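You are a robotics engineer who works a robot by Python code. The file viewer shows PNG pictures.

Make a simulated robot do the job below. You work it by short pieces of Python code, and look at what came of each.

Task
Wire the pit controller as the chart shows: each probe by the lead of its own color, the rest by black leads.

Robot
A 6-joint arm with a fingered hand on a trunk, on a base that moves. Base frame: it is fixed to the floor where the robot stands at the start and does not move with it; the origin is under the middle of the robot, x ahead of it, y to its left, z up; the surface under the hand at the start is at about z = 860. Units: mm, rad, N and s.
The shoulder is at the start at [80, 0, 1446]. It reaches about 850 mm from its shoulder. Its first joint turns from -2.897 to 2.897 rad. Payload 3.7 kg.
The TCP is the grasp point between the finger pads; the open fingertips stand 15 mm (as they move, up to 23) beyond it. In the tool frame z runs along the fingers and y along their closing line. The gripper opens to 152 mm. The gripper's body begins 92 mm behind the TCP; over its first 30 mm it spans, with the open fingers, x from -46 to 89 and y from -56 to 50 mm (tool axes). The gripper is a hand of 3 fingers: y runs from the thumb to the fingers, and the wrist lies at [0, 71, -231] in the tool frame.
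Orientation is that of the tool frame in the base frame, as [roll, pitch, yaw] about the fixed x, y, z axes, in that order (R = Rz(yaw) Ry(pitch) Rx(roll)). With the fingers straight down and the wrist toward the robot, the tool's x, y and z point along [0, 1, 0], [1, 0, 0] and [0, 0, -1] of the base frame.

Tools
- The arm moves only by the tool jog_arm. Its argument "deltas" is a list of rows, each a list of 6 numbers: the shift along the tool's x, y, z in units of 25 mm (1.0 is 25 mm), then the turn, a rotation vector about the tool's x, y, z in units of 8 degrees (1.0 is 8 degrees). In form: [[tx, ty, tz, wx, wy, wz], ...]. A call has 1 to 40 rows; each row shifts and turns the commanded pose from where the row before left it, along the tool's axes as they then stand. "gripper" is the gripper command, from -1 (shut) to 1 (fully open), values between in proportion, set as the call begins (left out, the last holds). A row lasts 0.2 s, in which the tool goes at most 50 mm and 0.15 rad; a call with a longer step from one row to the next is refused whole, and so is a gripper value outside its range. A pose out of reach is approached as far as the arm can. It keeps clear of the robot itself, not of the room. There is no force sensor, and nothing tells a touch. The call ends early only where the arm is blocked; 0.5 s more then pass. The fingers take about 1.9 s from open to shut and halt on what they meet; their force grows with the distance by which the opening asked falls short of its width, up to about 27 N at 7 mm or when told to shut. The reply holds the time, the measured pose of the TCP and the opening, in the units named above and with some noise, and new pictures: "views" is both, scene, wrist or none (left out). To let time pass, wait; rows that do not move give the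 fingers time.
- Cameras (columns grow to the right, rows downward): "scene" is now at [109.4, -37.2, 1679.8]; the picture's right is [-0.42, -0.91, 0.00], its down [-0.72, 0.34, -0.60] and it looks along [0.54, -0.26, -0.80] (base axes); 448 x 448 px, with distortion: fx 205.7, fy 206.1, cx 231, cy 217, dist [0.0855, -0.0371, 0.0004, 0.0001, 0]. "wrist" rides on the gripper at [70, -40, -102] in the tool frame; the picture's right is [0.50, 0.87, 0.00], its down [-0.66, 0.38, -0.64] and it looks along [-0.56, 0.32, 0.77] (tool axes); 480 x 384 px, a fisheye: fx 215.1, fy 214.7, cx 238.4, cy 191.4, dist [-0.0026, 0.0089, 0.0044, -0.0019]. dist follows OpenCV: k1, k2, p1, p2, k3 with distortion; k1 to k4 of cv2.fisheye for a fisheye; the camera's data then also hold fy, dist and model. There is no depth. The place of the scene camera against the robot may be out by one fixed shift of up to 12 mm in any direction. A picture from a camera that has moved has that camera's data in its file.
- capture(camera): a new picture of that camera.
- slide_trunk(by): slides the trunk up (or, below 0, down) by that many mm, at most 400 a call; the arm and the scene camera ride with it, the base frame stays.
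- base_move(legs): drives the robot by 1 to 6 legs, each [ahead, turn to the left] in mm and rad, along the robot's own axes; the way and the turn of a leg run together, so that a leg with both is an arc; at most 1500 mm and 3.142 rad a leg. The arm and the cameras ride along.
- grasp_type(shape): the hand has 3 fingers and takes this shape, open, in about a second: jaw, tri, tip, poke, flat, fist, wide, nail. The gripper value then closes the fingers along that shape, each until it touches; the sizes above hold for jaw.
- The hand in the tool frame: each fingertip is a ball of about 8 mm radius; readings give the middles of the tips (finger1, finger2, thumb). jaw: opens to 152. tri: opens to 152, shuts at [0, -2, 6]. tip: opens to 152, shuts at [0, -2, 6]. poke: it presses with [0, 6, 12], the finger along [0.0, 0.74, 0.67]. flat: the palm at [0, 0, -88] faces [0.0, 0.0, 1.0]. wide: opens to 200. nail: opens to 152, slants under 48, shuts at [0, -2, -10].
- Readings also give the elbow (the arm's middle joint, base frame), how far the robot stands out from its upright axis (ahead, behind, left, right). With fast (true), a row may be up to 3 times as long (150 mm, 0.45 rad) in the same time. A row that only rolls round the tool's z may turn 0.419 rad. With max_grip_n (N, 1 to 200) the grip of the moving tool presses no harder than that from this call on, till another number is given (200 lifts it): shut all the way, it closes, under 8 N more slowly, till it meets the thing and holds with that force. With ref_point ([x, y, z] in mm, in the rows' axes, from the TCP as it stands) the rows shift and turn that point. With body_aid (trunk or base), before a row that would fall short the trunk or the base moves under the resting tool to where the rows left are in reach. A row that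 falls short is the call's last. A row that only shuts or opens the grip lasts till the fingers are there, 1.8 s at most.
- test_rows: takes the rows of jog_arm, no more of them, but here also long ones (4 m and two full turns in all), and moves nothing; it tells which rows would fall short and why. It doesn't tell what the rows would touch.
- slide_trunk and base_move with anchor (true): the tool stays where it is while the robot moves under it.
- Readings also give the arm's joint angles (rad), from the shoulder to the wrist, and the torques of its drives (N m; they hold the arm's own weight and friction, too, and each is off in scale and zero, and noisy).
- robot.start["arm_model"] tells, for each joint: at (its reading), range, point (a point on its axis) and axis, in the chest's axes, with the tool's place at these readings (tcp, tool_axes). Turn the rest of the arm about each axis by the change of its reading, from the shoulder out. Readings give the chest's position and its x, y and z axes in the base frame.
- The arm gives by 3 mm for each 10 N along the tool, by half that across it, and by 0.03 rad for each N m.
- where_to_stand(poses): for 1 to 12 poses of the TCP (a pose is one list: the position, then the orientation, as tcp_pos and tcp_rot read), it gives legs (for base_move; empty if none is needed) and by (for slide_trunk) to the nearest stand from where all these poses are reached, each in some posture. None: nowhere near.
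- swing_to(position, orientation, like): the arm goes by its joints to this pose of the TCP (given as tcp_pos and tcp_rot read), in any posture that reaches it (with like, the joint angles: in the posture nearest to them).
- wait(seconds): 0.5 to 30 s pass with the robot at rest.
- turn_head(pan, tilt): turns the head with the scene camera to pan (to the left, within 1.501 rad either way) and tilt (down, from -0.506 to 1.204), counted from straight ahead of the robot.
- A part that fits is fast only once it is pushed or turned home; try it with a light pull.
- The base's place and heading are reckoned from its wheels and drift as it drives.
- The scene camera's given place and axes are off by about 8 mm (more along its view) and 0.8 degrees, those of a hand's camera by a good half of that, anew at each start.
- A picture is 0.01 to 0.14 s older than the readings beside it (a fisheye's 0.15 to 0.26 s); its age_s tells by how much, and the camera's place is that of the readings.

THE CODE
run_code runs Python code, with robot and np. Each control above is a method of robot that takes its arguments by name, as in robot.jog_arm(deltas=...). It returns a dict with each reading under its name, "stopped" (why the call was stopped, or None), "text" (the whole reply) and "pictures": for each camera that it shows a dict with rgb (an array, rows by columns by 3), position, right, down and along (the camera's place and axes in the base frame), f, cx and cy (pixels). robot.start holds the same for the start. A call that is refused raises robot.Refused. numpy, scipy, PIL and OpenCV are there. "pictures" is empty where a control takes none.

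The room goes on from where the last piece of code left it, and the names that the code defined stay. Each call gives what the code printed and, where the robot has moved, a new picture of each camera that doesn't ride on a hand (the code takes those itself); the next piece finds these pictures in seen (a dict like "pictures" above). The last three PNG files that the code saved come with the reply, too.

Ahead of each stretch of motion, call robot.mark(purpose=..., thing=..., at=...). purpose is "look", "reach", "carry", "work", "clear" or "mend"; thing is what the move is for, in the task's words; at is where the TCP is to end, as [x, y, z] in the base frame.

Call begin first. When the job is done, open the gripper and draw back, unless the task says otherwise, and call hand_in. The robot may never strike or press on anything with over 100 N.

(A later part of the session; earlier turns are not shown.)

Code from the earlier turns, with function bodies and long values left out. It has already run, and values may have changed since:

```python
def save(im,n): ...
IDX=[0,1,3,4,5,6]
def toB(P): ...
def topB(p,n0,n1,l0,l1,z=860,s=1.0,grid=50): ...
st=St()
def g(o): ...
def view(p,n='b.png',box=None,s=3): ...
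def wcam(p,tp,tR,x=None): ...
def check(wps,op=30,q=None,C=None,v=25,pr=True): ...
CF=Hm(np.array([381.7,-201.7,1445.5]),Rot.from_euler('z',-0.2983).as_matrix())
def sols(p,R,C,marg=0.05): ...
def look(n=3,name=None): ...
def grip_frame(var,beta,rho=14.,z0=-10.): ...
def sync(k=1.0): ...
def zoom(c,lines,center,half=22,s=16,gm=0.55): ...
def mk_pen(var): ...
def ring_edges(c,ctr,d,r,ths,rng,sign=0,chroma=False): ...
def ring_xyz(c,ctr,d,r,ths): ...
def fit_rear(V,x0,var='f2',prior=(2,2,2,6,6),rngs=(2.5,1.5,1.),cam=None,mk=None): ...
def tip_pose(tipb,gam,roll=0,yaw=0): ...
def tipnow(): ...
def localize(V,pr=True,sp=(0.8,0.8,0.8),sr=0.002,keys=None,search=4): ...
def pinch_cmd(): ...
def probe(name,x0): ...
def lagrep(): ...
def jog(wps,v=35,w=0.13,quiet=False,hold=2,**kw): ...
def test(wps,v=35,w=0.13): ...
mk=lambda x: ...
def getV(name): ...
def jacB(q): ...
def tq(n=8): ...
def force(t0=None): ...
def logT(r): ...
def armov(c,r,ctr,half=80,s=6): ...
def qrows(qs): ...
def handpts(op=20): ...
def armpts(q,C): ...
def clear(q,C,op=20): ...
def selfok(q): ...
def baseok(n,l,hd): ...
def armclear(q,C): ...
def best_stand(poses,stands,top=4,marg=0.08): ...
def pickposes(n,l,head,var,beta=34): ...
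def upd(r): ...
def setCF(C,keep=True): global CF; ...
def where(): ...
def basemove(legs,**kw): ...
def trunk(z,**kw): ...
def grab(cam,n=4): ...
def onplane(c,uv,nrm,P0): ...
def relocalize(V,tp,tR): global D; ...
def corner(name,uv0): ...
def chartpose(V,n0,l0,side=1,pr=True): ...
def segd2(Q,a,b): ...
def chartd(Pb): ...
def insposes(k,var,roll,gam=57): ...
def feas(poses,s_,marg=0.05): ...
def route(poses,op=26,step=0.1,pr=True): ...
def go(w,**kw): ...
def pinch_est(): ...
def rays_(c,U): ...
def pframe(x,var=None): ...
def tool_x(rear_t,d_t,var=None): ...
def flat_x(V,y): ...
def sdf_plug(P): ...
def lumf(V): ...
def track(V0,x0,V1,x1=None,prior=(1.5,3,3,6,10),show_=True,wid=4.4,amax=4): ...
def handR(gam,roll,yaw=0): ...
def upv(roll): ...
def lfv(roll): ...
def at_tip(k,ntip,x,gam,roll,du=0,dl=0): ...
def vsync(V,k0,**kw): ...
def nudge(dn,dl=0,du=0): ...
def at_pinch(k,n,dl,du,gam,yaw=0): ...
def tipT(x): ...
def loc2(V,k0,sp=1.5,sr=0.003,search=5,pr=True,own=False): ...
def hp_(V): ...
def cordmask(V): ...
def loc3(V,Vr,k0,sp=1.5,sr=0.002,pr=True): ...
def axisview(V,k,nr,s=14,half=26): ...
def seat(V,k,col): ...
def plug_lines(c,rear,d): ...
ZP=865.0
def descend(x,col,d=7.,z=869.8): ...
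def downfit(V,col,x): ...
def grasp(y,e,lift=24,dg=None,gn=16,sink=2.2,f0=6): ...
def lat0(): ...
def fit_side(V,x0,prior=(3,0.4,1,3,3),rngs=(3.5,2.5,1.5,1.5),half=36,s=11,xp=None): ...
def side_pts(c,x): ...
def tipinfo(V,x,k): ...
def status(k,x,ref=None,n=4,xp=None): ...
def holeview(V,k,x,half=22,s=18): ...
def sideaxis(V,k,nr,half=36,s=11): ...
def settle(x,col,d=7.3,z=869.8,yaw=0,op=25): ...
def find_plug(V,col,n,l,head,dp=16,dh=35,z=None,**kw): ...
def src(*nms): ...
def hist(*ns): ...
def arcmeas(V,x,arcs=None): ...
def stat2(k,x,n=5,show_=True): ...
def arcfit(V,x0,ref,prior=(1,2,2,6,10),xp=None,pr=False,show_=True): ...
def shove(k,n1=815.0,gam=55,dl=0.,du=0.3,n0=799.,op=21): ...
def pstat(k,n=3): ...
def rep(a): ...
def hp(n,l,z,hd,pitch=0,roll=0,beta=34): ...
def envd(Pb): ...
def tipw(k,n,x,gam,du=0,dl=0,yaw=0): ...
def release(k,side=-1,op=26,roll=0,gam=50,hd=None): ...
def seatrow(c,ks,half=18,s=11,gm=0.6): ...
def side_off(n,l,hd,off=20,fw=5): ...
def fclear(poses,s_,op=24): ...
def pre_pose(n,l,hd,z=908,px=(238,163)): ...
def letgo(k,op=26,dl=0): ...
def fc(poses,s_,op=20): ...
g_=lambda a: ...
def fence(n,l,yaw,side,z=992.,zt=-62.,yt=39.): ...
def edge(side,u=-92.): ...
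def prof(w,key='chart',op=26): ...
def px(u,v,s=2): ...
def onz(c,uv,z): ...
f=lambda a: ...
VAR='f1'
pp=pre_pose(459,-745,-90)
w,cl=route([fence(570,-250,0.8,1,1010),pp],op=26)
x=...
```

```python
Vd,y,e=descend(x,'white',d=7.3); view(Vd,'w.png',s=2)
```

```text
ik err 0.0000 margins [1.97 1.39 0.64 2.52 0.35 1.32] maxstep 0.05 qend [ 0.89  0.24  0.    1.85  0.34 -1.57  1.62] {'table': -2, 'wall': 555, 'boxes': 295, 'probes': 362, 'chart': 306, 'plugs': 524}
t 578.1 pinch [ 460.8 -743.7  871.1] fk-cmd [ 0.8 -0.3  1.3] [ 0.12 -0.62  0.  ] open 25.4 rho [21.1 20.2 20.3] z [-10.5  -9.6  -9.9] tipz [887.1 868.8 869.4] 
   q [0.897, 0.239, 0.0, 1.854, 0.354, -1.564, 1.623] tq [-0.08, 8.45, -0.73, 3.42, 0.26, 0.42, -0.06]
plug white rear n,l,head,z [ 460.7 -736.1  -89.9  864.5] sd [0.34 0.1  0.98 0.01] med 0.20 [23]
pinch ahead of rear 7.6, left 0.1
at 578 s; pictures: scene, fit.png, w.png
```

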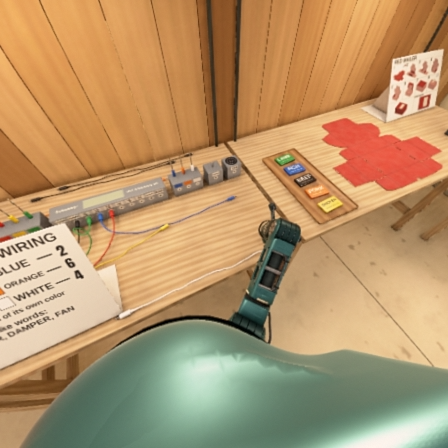

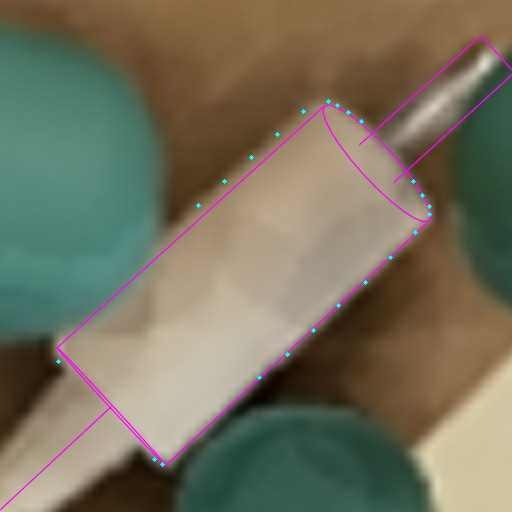

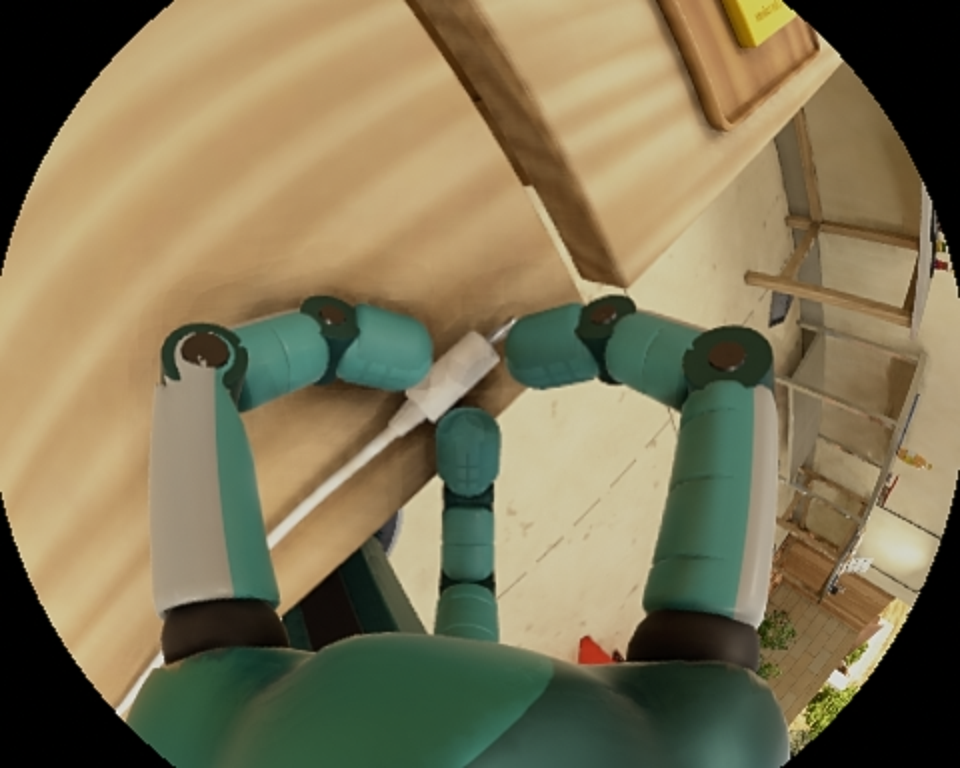

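```python
V=grasp(y,e,dg=7.3,sink=3.0,lift=26); WPIN=0.7
xt,im=fit_side(V,[-6.0,lat0(),-4.5,1,37],xp=[-6.0,lat0(),-4.6,1.5,37],half=44,s=10); save(im,'fit2.png'); print(st.tips)
```

```text
closed 13.1 [  8.7   5.8 -12.2 -13.3   6.5 -10.9  -0.1 -14.3  -9.4] [ 459.9 -743.9  869.2]
lifted 12.0
t 582.0 pinch [ 459.9 -742.7  895.4] fk-cmd [-0.   0.4 -0.4] [ 0.02 -0.33 -0.04] open 11.2 rho [ 8.8 14.9 13.7] z [-12.1 -10.5 -10.9] tipz [906.  895.3 896. ] 
   q [0.894, 0.267, 0.0, 1.915, 0.349, -1.648, 1.656] tq [-0.41, 10.07, -0.63, 4.43, 0.15, 0.74, -0.17]
side fit [-7.12 -0.68 -3.91  3.1  40.07] n 29 med 0.28
[[  7.8   4.  -12.1]
 [-13.1   7.  -10.5]
 [ -0.6 -13.7 -10.9]]
at 582 s; pictures: scene, fit2.png
```

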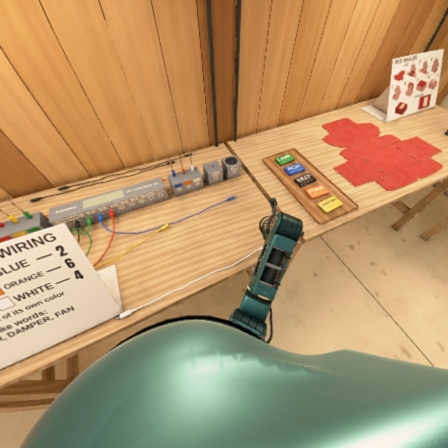

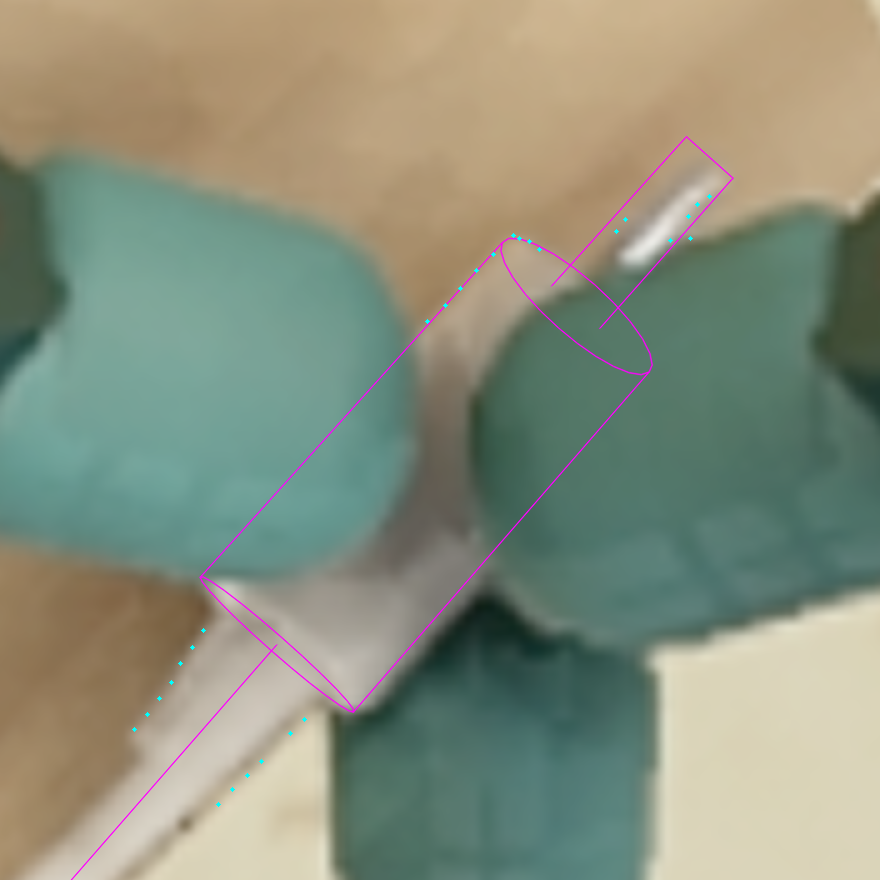

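```python
XP=xt.copy(); K='WHITE'; ROLL=-15
tg=at_tip(K,829,xt,46,ROLL)
w,cl=route([hp(495,-790,920,-86,0),hp(560,-812,945,-78,2),hp(680,-735,975,-52,5,-3),hp(750,-610,965,-18,5,-8,38),hp(768,-566,935,-3,3,-13,42)],op=10); w=[(p,R,30) for p,R,_ in w]
robot.mark(purpose='carry',thing='white plug to the WHITE probe jack',at=list(map(float,tg[0])))
if min(cl.values())>8 and go(w,hold=2):
    V=look(6,'near'); view(V,'w.png',s=2); tp,tR=loc2(V,K,own=True,sp=4,sr=0.004,search=8)
    x_,im=fit_side(V,xt,xp=XP,half=44,s=10); save(im,'fit2.png')
    S=grab('scene',6); save(topB(S,400,900,-850,-100,z=865,s=2),'t.png')
```

```text
rows 19 qend [ 0.4   0.72  0.    1.23  0.48 -1.74  0.55] {'table': 37, 'wall': 304, 'boxes': 49, 'probes': 78, 'chart': 261, 'plugs': 268} selfok True
test(24 rows): every row is in reach
t 587.7 pinch [ 767.4 -566.5  936. ] fk-cmd [-0.6 -0.4  1. ] [ 0.33 -0.06  0.04] open 11.1 rho [10.9 13.9 13.7] z [-11.2 -10.9 -10.9] tipz [949.2 939.6 933.8] 
   q [0.405, 0.717, 0.0, 1.234, 0.487, -1.74, 0.55] tq [-0.24, 16.04, -0.87, 4.78, 0.5, 0.53, -0.09]
loc2 [-0.95  2.53  0.83] [ 0.08 -0.02 -0.04] [('BLUE', [0.0, -0.1]), ('ORANGE', [0.0, 0.1]), ('WHITE', [-0.0, -0.0])]
side fit [-6.68 -0.79 -3.45  3.26 40.86] n 19 med 0.12
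at 588 s; pictures: scene, w.png, fit2.png, t.png
```

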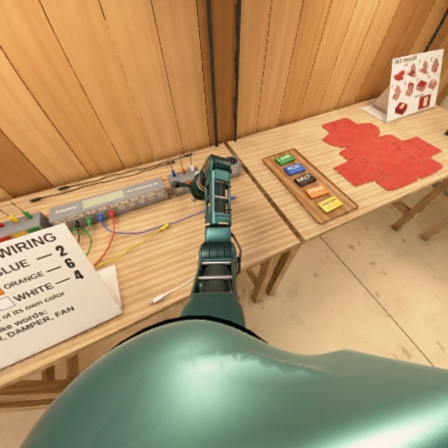

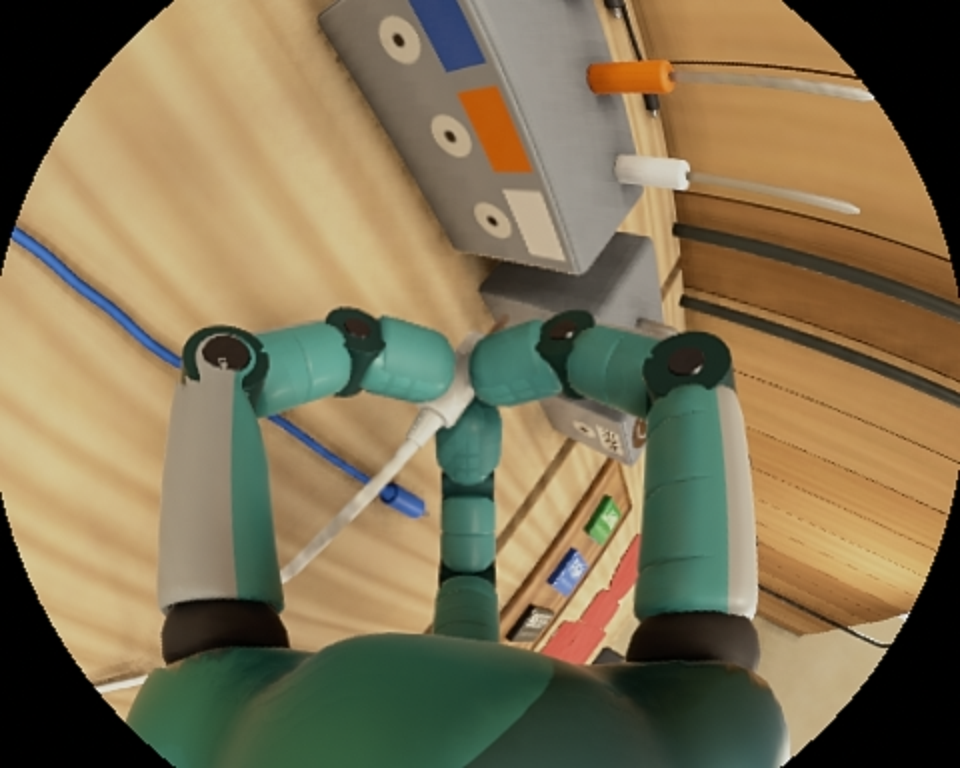

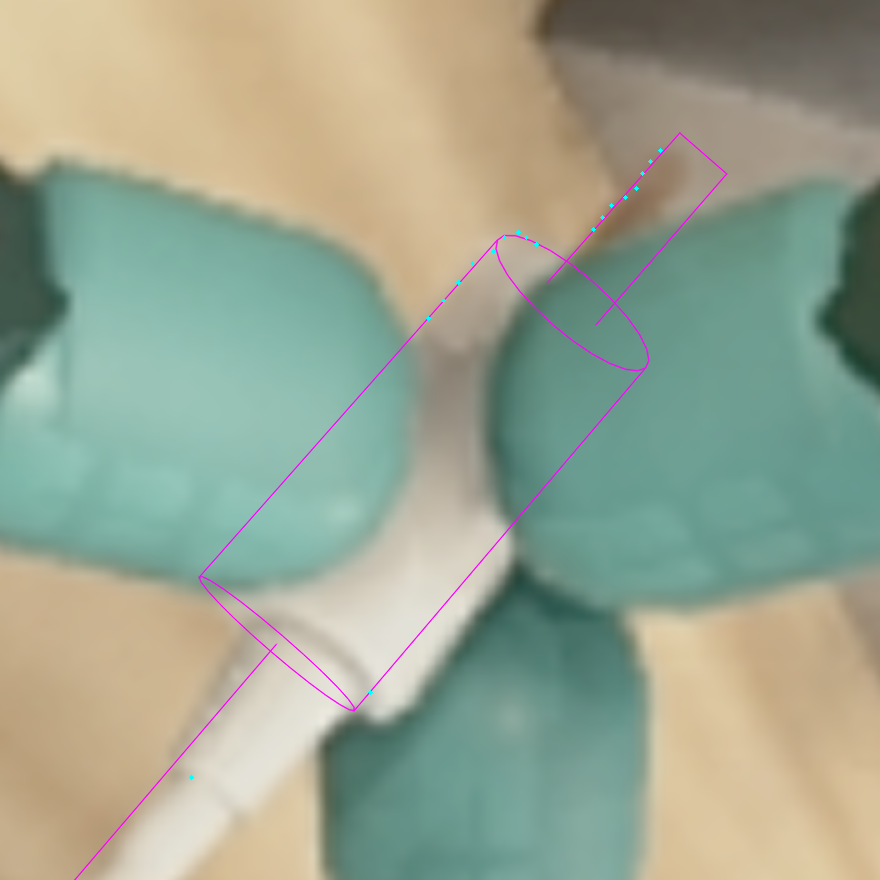

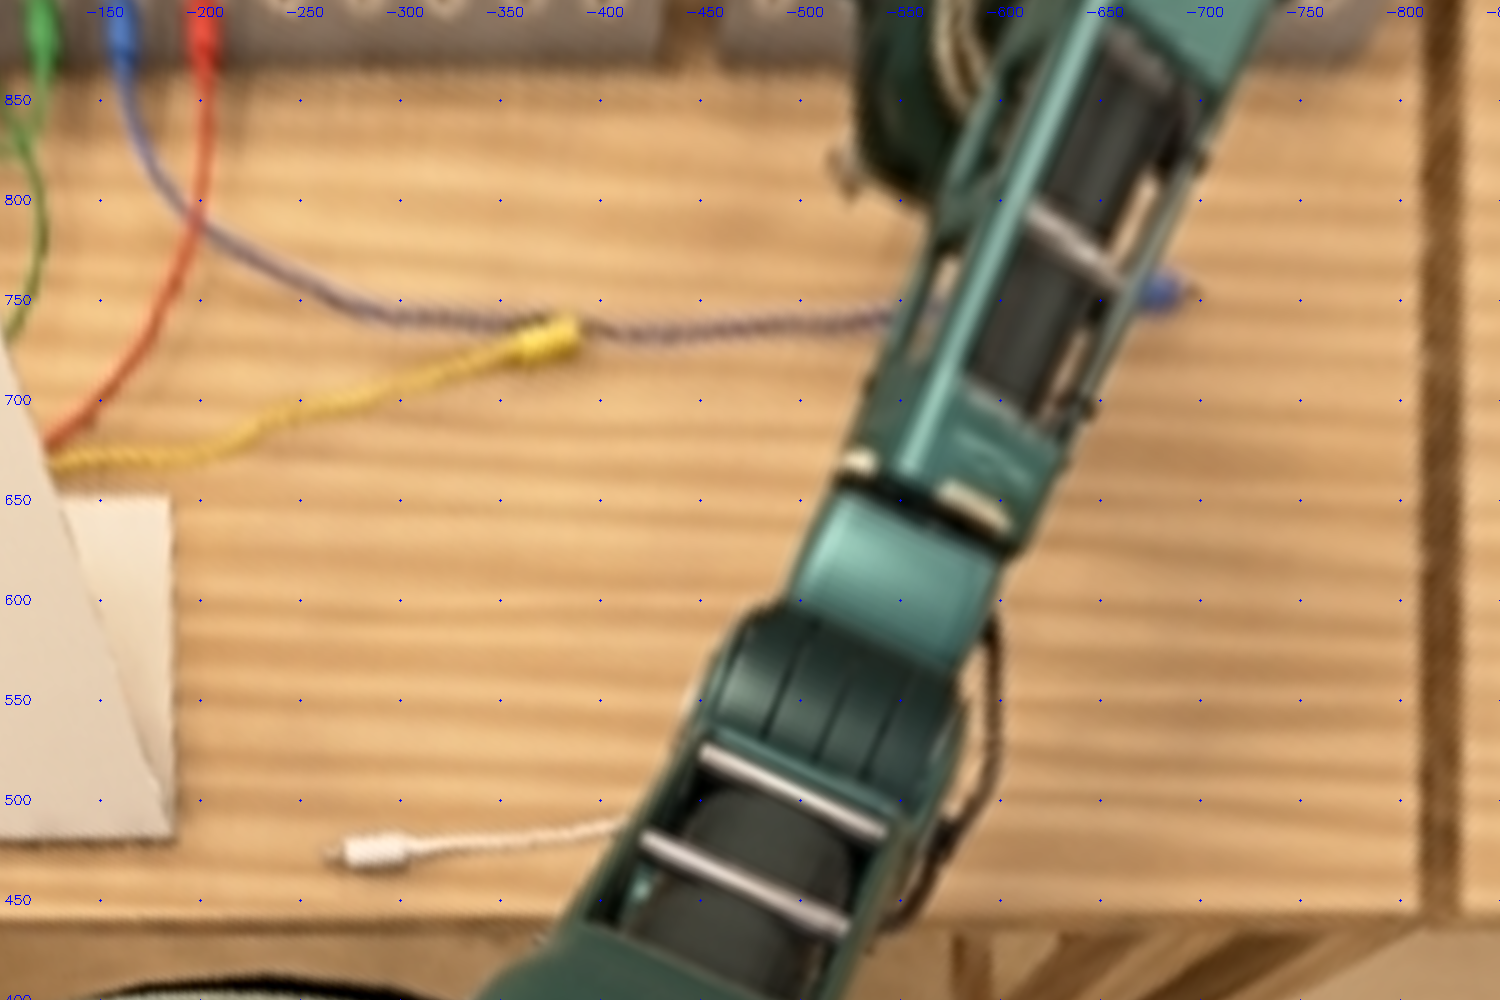

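```python
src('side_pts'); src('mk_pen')
relocalize(V,tp,tR); sync()
ims=[]
for x0 in([-6.7,-0.3,-2.5,2,47],[-6.7,-1.0,-2.0,4,45]):
    x_,im=fit_side(V,x0,prior=(3,0.6,1.5,4,6),half=44,s=9); ims.append(im)
save(np.hstack(ims),'fit2.png'); print(lat0(),st.tips)
```

```text
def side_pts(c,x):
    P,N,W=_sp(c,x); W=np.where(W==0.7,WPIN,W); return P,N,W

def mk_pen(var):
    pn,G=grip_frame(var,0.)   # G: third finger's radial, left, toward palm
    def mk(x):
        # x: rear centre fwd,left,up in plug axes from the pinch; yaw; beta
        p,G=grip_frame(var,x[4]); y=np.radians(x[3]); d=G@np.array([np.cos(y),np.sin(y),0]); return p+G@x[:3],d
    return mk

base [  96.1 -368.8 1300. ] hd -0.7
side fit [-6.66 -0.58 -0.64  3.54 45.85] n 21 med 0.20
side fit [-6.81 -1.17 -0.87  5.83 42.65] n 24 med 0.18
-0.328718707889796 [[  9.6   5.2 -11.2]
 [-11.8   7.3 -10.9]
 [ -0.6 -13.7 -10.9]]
at 588 s; pictures: fit2.png
```

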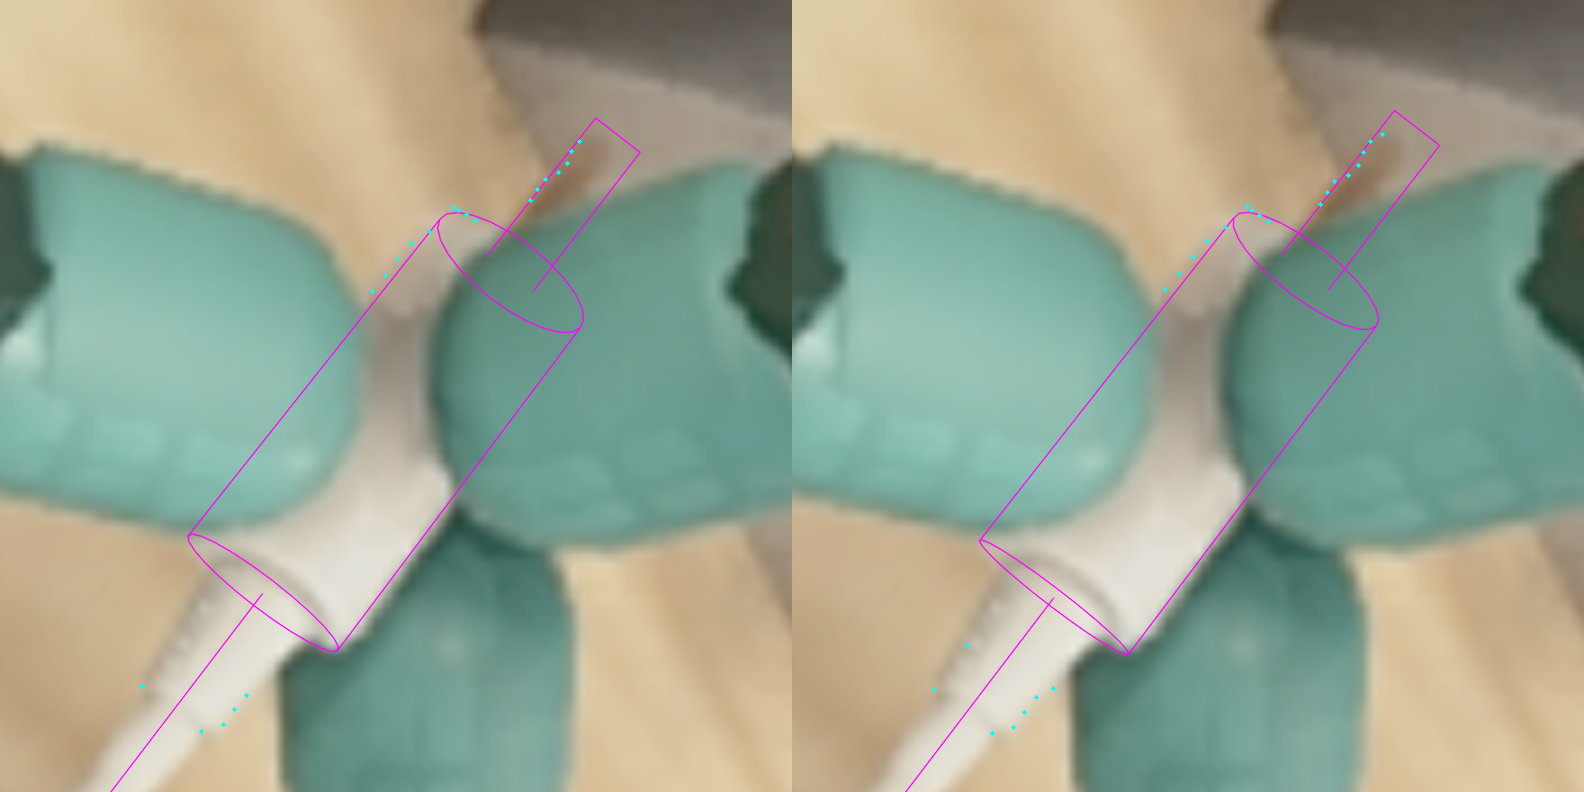

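```python
xt,im0=fit_side(V,[-6.5,-0.35,-1.2,2.5,50],prior=(3,0.3,1,3,2),half=44,s=9); XP=xt.copy()
tg=at_tip(K,829,xt,53,ROLL)
w=[tg+(14,)]; check(w,op=10)
if go(w,hold=3):
    V=look(6,'pre'); tp,tR=vsync(V,K,own=True,sp=2.5); VPRE=wcam(V,tp,tR); T0q=np.array(st.r['joint torques'])[IDX]; WPIN=0
    V,x_,im=status(K,xt,None,n=8); x_,im=fit_side(V,xt,prior=(3,0.4,1,2,4),rngs=(3,2,1.5,1.5),xp=XP); tipinfo(V,x_,K)
    save(im,'a.png'); save(holeview(V,K,x_),'b.png'); view(V,'w.png',s=2)
```

```text
side fit [-6.39 -0.54  0.36  2.2  50.02] n 20 med 0.26
ik err 0.0002 margins [2.46 1.47 1.04 2.36 0.4  2.55] maxstep 0.14 qend [ 0.39  0.68  0.    1.08  0.51 -1.46  0.35] {'table': 15, 'wall': 284, 'boxes': 17, 'probes': 58, 'chart': 255, 'plugs': 243}
test(4 rows): every row is in reach
t 589.6 pinch [ 794.6 -559.5  896.4] fk-cmd [ 0.6  0.2 -1. ] [-0.29  0.18  0.02] open 11.5 rho [10.9 13.9 13.7] z [-11.2 -10.9 -10.9] tipz [910.9 900.5 893.6] 
   q [0.391, 0.686, 0.0, 1.07, 0.499, -1.457, 0.351] tq [-0.21, 15.55, -0.83, 5.07, 0.45, 0.63, -0.21]
loc2 [ 0.1  -0.29  0.63] [ 0.14 -0.03 -0.07] [('BLUE', [0.1, -0.1]), ('ORANGE', [0.0, 0.1]), ('WHITE', [-0.0, -0.0])]
base [  96.4 -368.2 1300. ] hd -0.8
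  pinch [794.7   0.3  -2.6] tip [829.7   0.   -0.5] pitch 2.8 yaw 0.0 lag [ 0. -0.  0.] F [0. 0. 0.] tips [  9.6   5.2 -11.2 -11.8   7.3 -10.9  -0.6 -13.7 -10.9]
side fit [-6.77 -0.36 -0.71  3.19 49.85] n 20 med 0.11
tip [829.39   0.92  -1.49] sight [ 0.54 -0.5  -0.68] dir [1.  2.9]
at 590 s; pictures: scene, a.png, b.png, w.png
```

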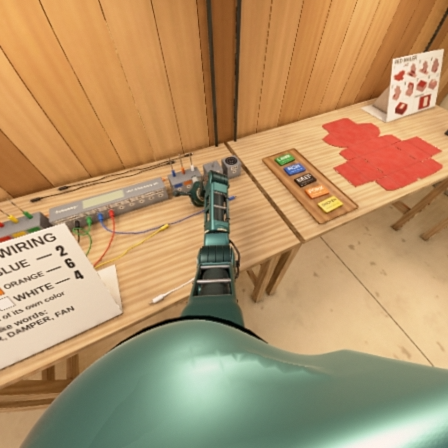

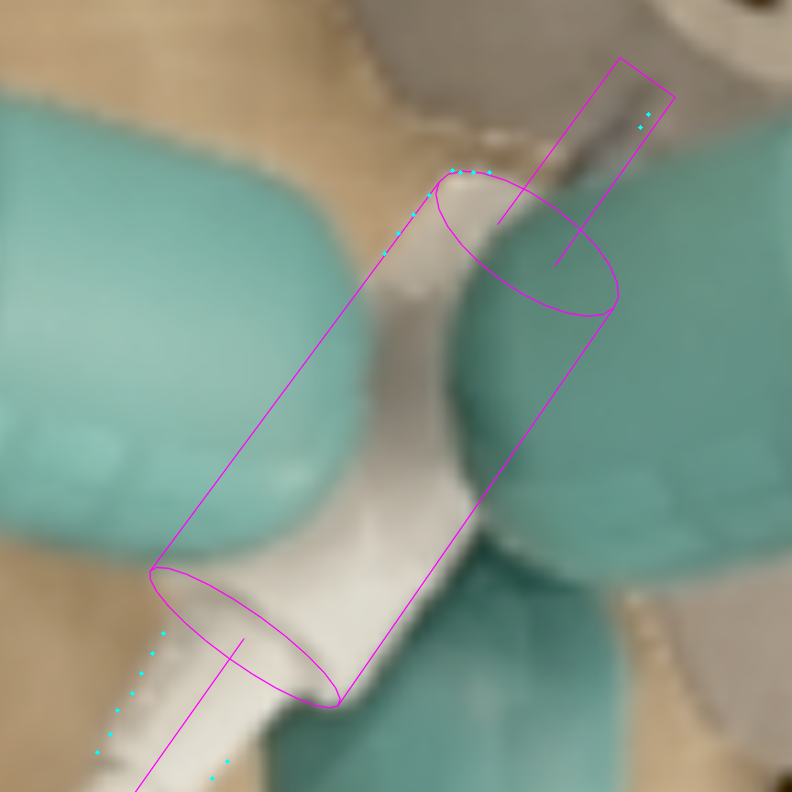

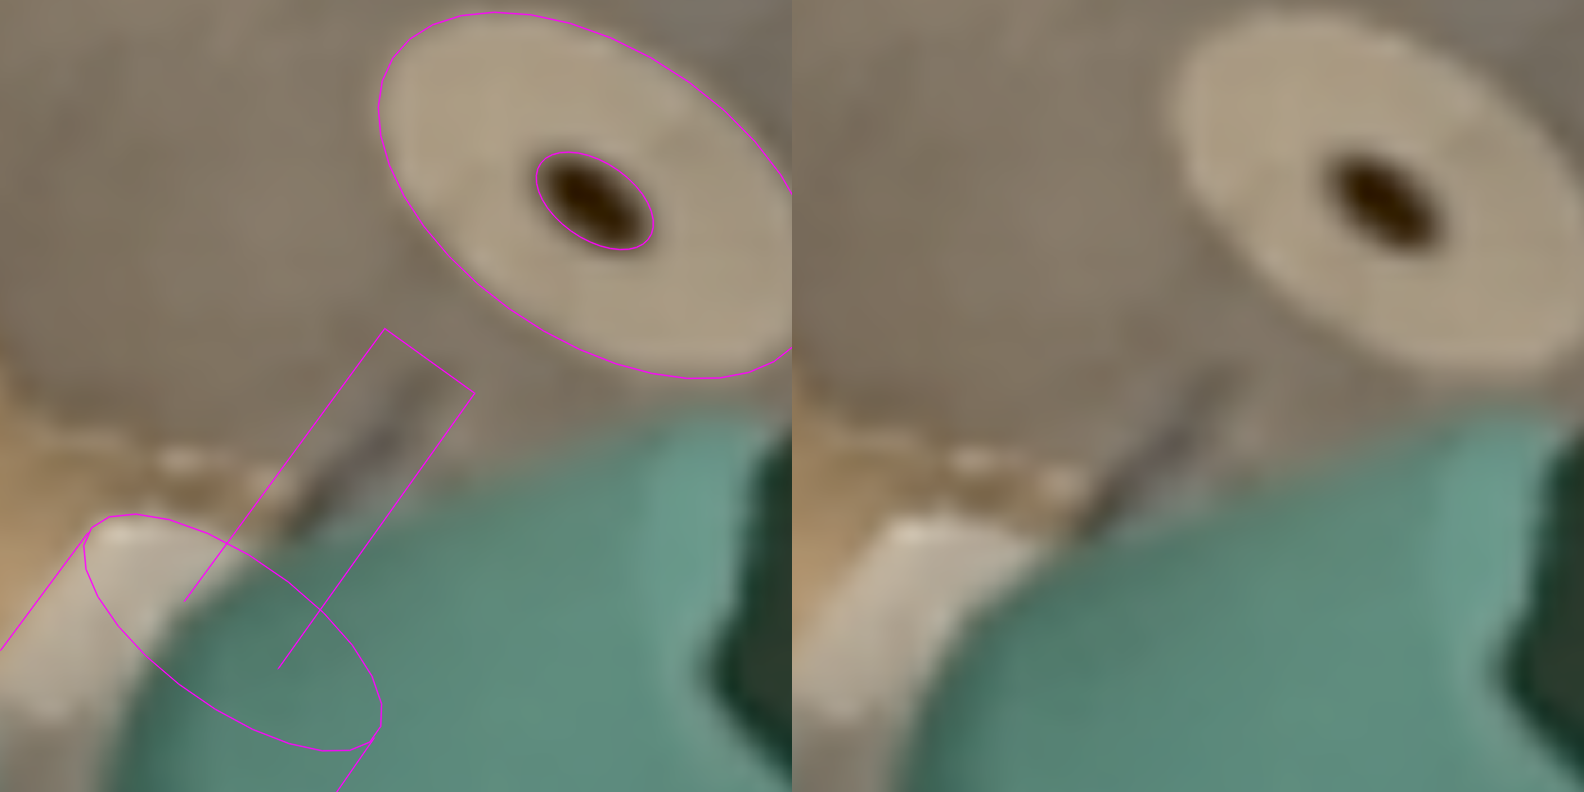

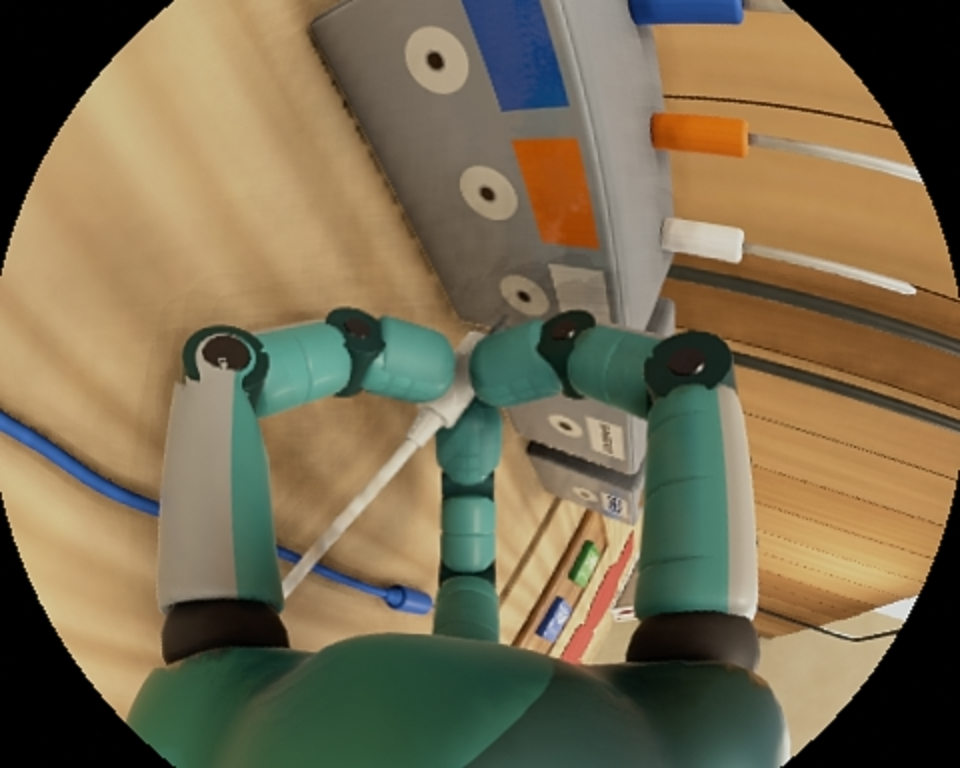

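```python
xt=x_.copy(); xt[2]-=0.4; XP=xt.copy()
robot.mark(purpose='work',thing='push white plug into the WHITE probe jack',at=list(map(float,nudge(24))))
jog([(nudge(7.0,-0.6,2.0),st.cR,4)],hold=2,quiet=True)
V,x_,im=status(K,xt,None,n=8); x_,im=fit_side(V,xt,prior=(3,0.4,0.6,1,4),rngs=(2,1.5,1.5),xp=XP); tipinfo(V,x_,K)
save(holeview(V,K,x_),'a.png')
```

```text
pinch [801.9  -0.2  -0.4] tip [836.6   0.5   0.2] pitch 2.9 yaw 1.0 lag [0.2 0.1 0.1] F [-0.7  0.2  1. ] tips [  9.6   5.2 -11.2 -11.8   7.3 -10.9  -0.6 -13.7 -10.9]
side fit [-6.7  -0.54 -0.99  3.21 50.06] n 21 med 0.12
tip [836.69   0.28   0.21] sight [ 0.54 -0.5  -0.68] dir [1.  2.7]
at 591 s; pictures: scene, a.png
```

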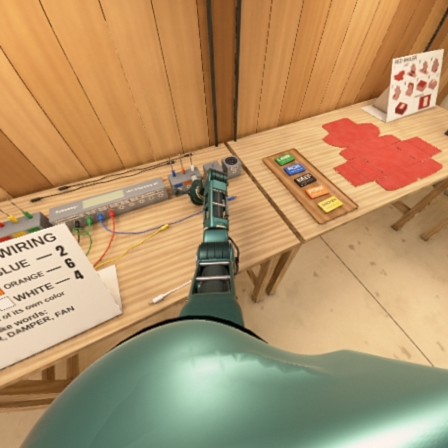

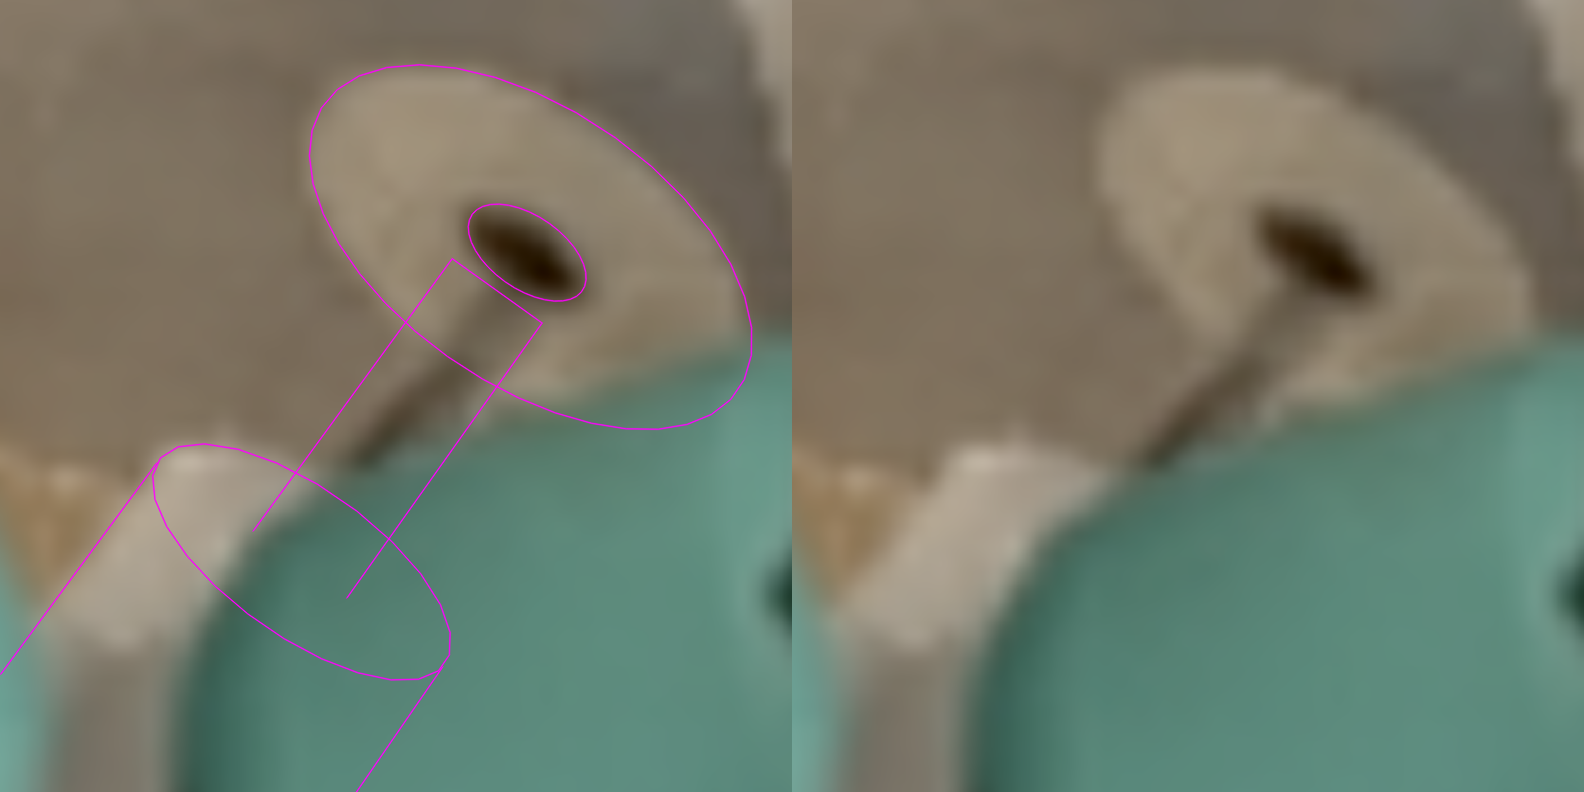

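```python
jog([(nudge(2,-0.2,0.0),st.cR,2),(nudge(6.8,-0.2,0.3),st.cR,2.2)],hold=2,quiet=True)
V,x_,im=status(K,x_,None,n=6); x_,im=fit_side(V,x_,prior=(3,0.4,1,2,4),rngs=(2,1.5,1.5),xp=XP); tipinfo(V,x_,K)
save(sideaxis(V,K,802),'b.png')
```

```text
pinch [806.7   0.2   0.1] tip [841.5   0.8   0.8] pitch 2.7 yaw 1.1 lag [-1.8  0.8  0.4] F [ 2.6 -1.5  0.1] tips [  9.6   5.2 -11.2 -11.8   7.3 -10.9  -0.6 -13.7 -10.9]
side fit [-6.61 -0.58 -0.68  4.05 51.15] n 20 med 0.13
tip [841.57   1.35   0.45] sight [ 0.54 -0.49 -0.68] dir [2.  1.6]
at 593 s; pictures: scene, b.png
```

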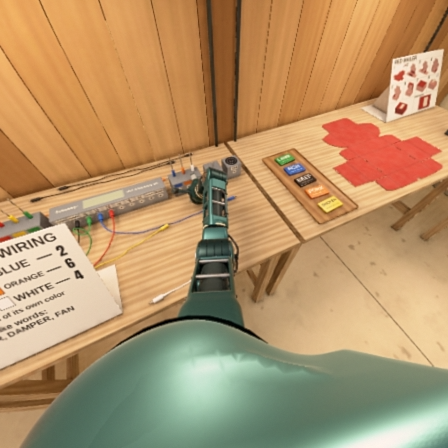

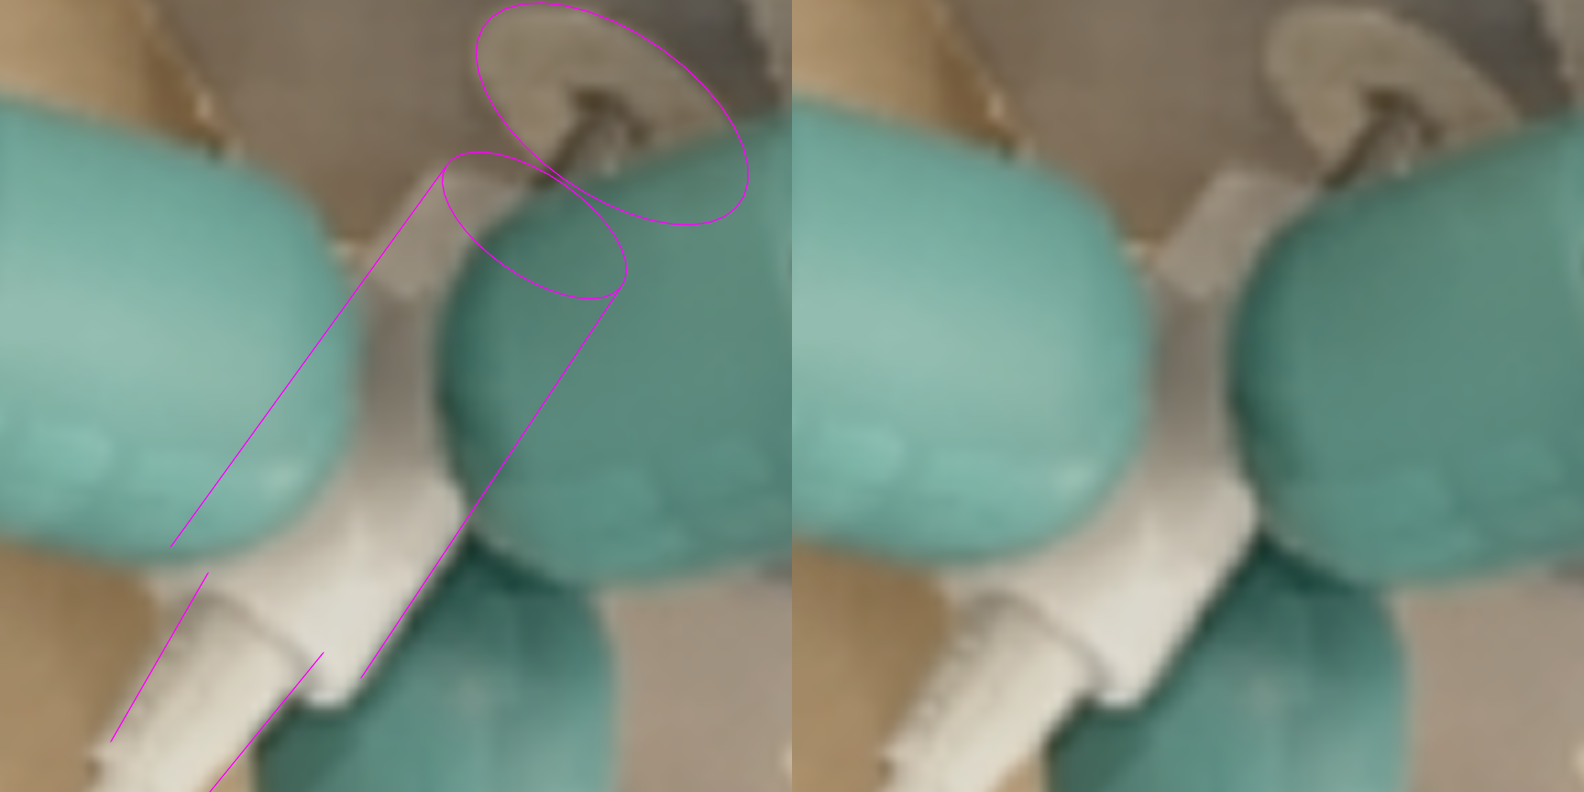

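```python
w=[at_pinch(K,810.5,0.0,1.6,54,2.2)+(1.2,),at_pinch(K,815,0.1,2.6,57,2.2)+(1.5,)]
check(w,op=8); jog(w,hold=2,quiet=True)
V,x_,im=status(K,x_,None,n=6); x_,im=fit_side(V,[-6.6,-0.5,-1.5,3,56],prior=(3,0.4,1,2,4),rngs=(3,2,1.5,1.5)); tipinfo(V,x_,K)
save(sideaxis(V,K,805.5),'a.png')
```

```text
ik err 0.0000 margins [2.47 1.43 0.95 2.32 0.6  2.68] maxstep 0.05 qend [ 0.39  0.72  0.    0.98  0.54 -1.36  0.28] {'table': 17, 'wall': 266, 'boxes': 1, 'probes': 40, 'chart': 255, 'plugs': 240}
  pinch [811.9   0.    1.8] tip [846.7   1.1   4.7] pitch 5.9 yaw 1.9 lag [-3.1 -0.1 -0.8] F [6.8 0.1 1.5] tips [  7.7   5.6 -10.9 -12.4   6.5 -11.8  -0.6 -13.7 -10.9]
side fit [-6.8  -0.79 -0.38  3.55 60.77] n 20 med 0.11
tip [846.5    0.55  -0.88] sight [ 0.57 -0.48 -0.66] dir [ 1.5 -3.7]
at 595 s; pictures: scene, a.png
```

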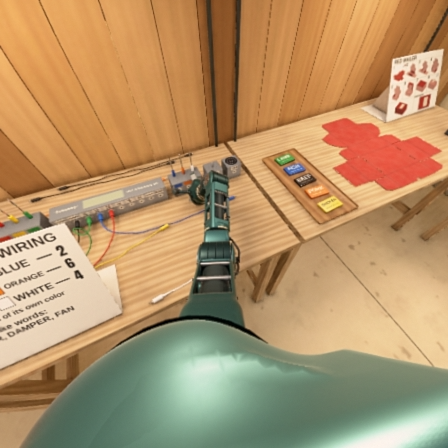

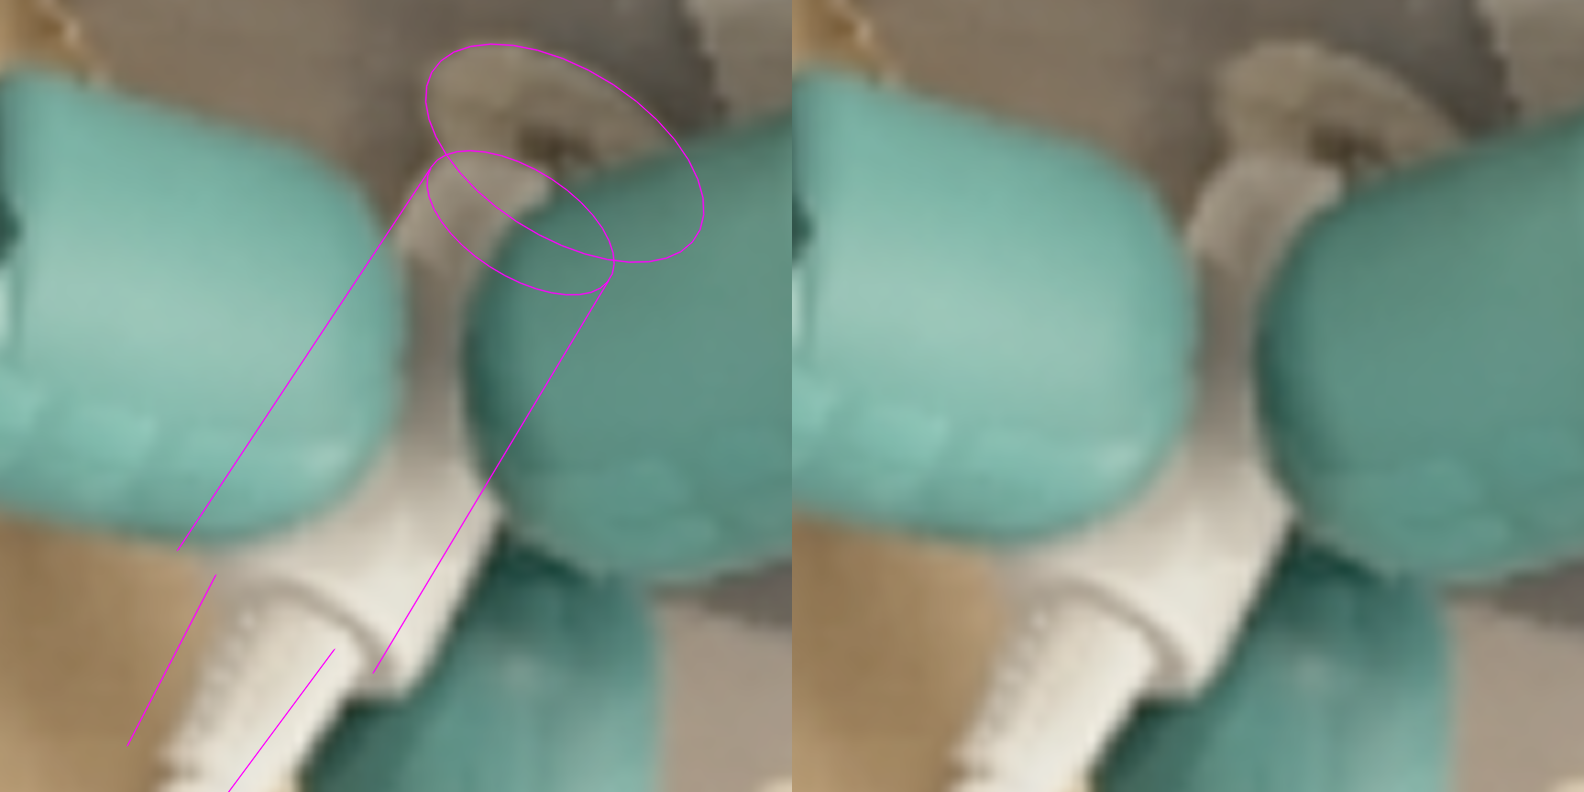

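```python
jog([at_pinch(K,815,1.0,0.8,57,2.2)+(1.2,)],hold=1,quiet=True)
V=pstat(K,4); im0=sideaxis(V,K,806)
save(im0,'a.png')
```

```text
pinch [812.1   0.1   1.6] lag [-2.9 -0.9  0.8] F [7.4 0.7 0.4] tips [  7.7   5.6 -10.9 -12.4   6.5 -11.8   0.6 -12.4 -11.5]
at 596 s; pictures: scene, a.png
```

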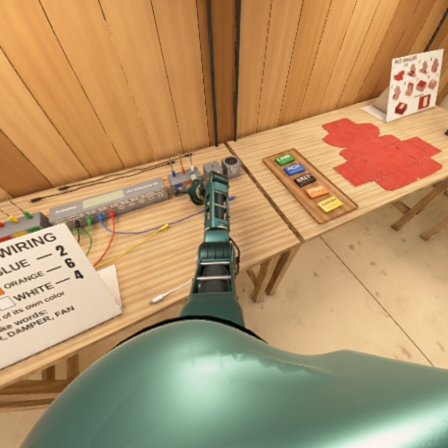

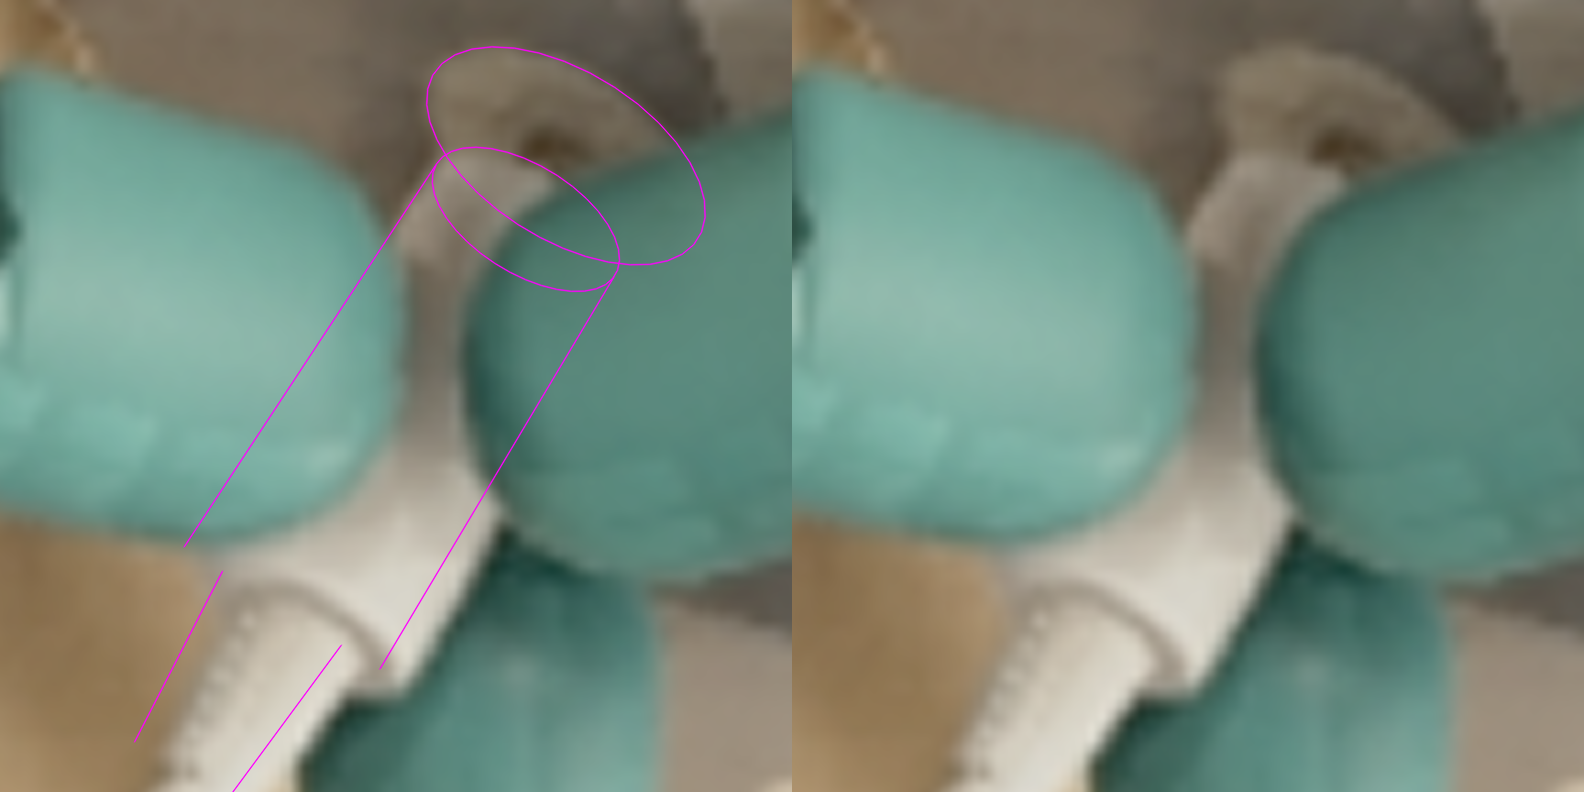

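```python
jog([at_pinch(K,816.5,2.0,-0.3,57,2.2)+(1.0,)],hold=2,quiet=True)
V=pstat(K,4); save(sideaxis(V,K,806),'a.png')
```

```text
pinch [812.6   0.7   0.9] lag [-3.9 -1.3  1.2] F [ 5.7  1.6 -0.2] tips [  7.7   5.6 -10.9 -12.4   6.5 -11.8   0.6 -12.4 -11.5]
at 598 s; pictures: scene, a.png
```

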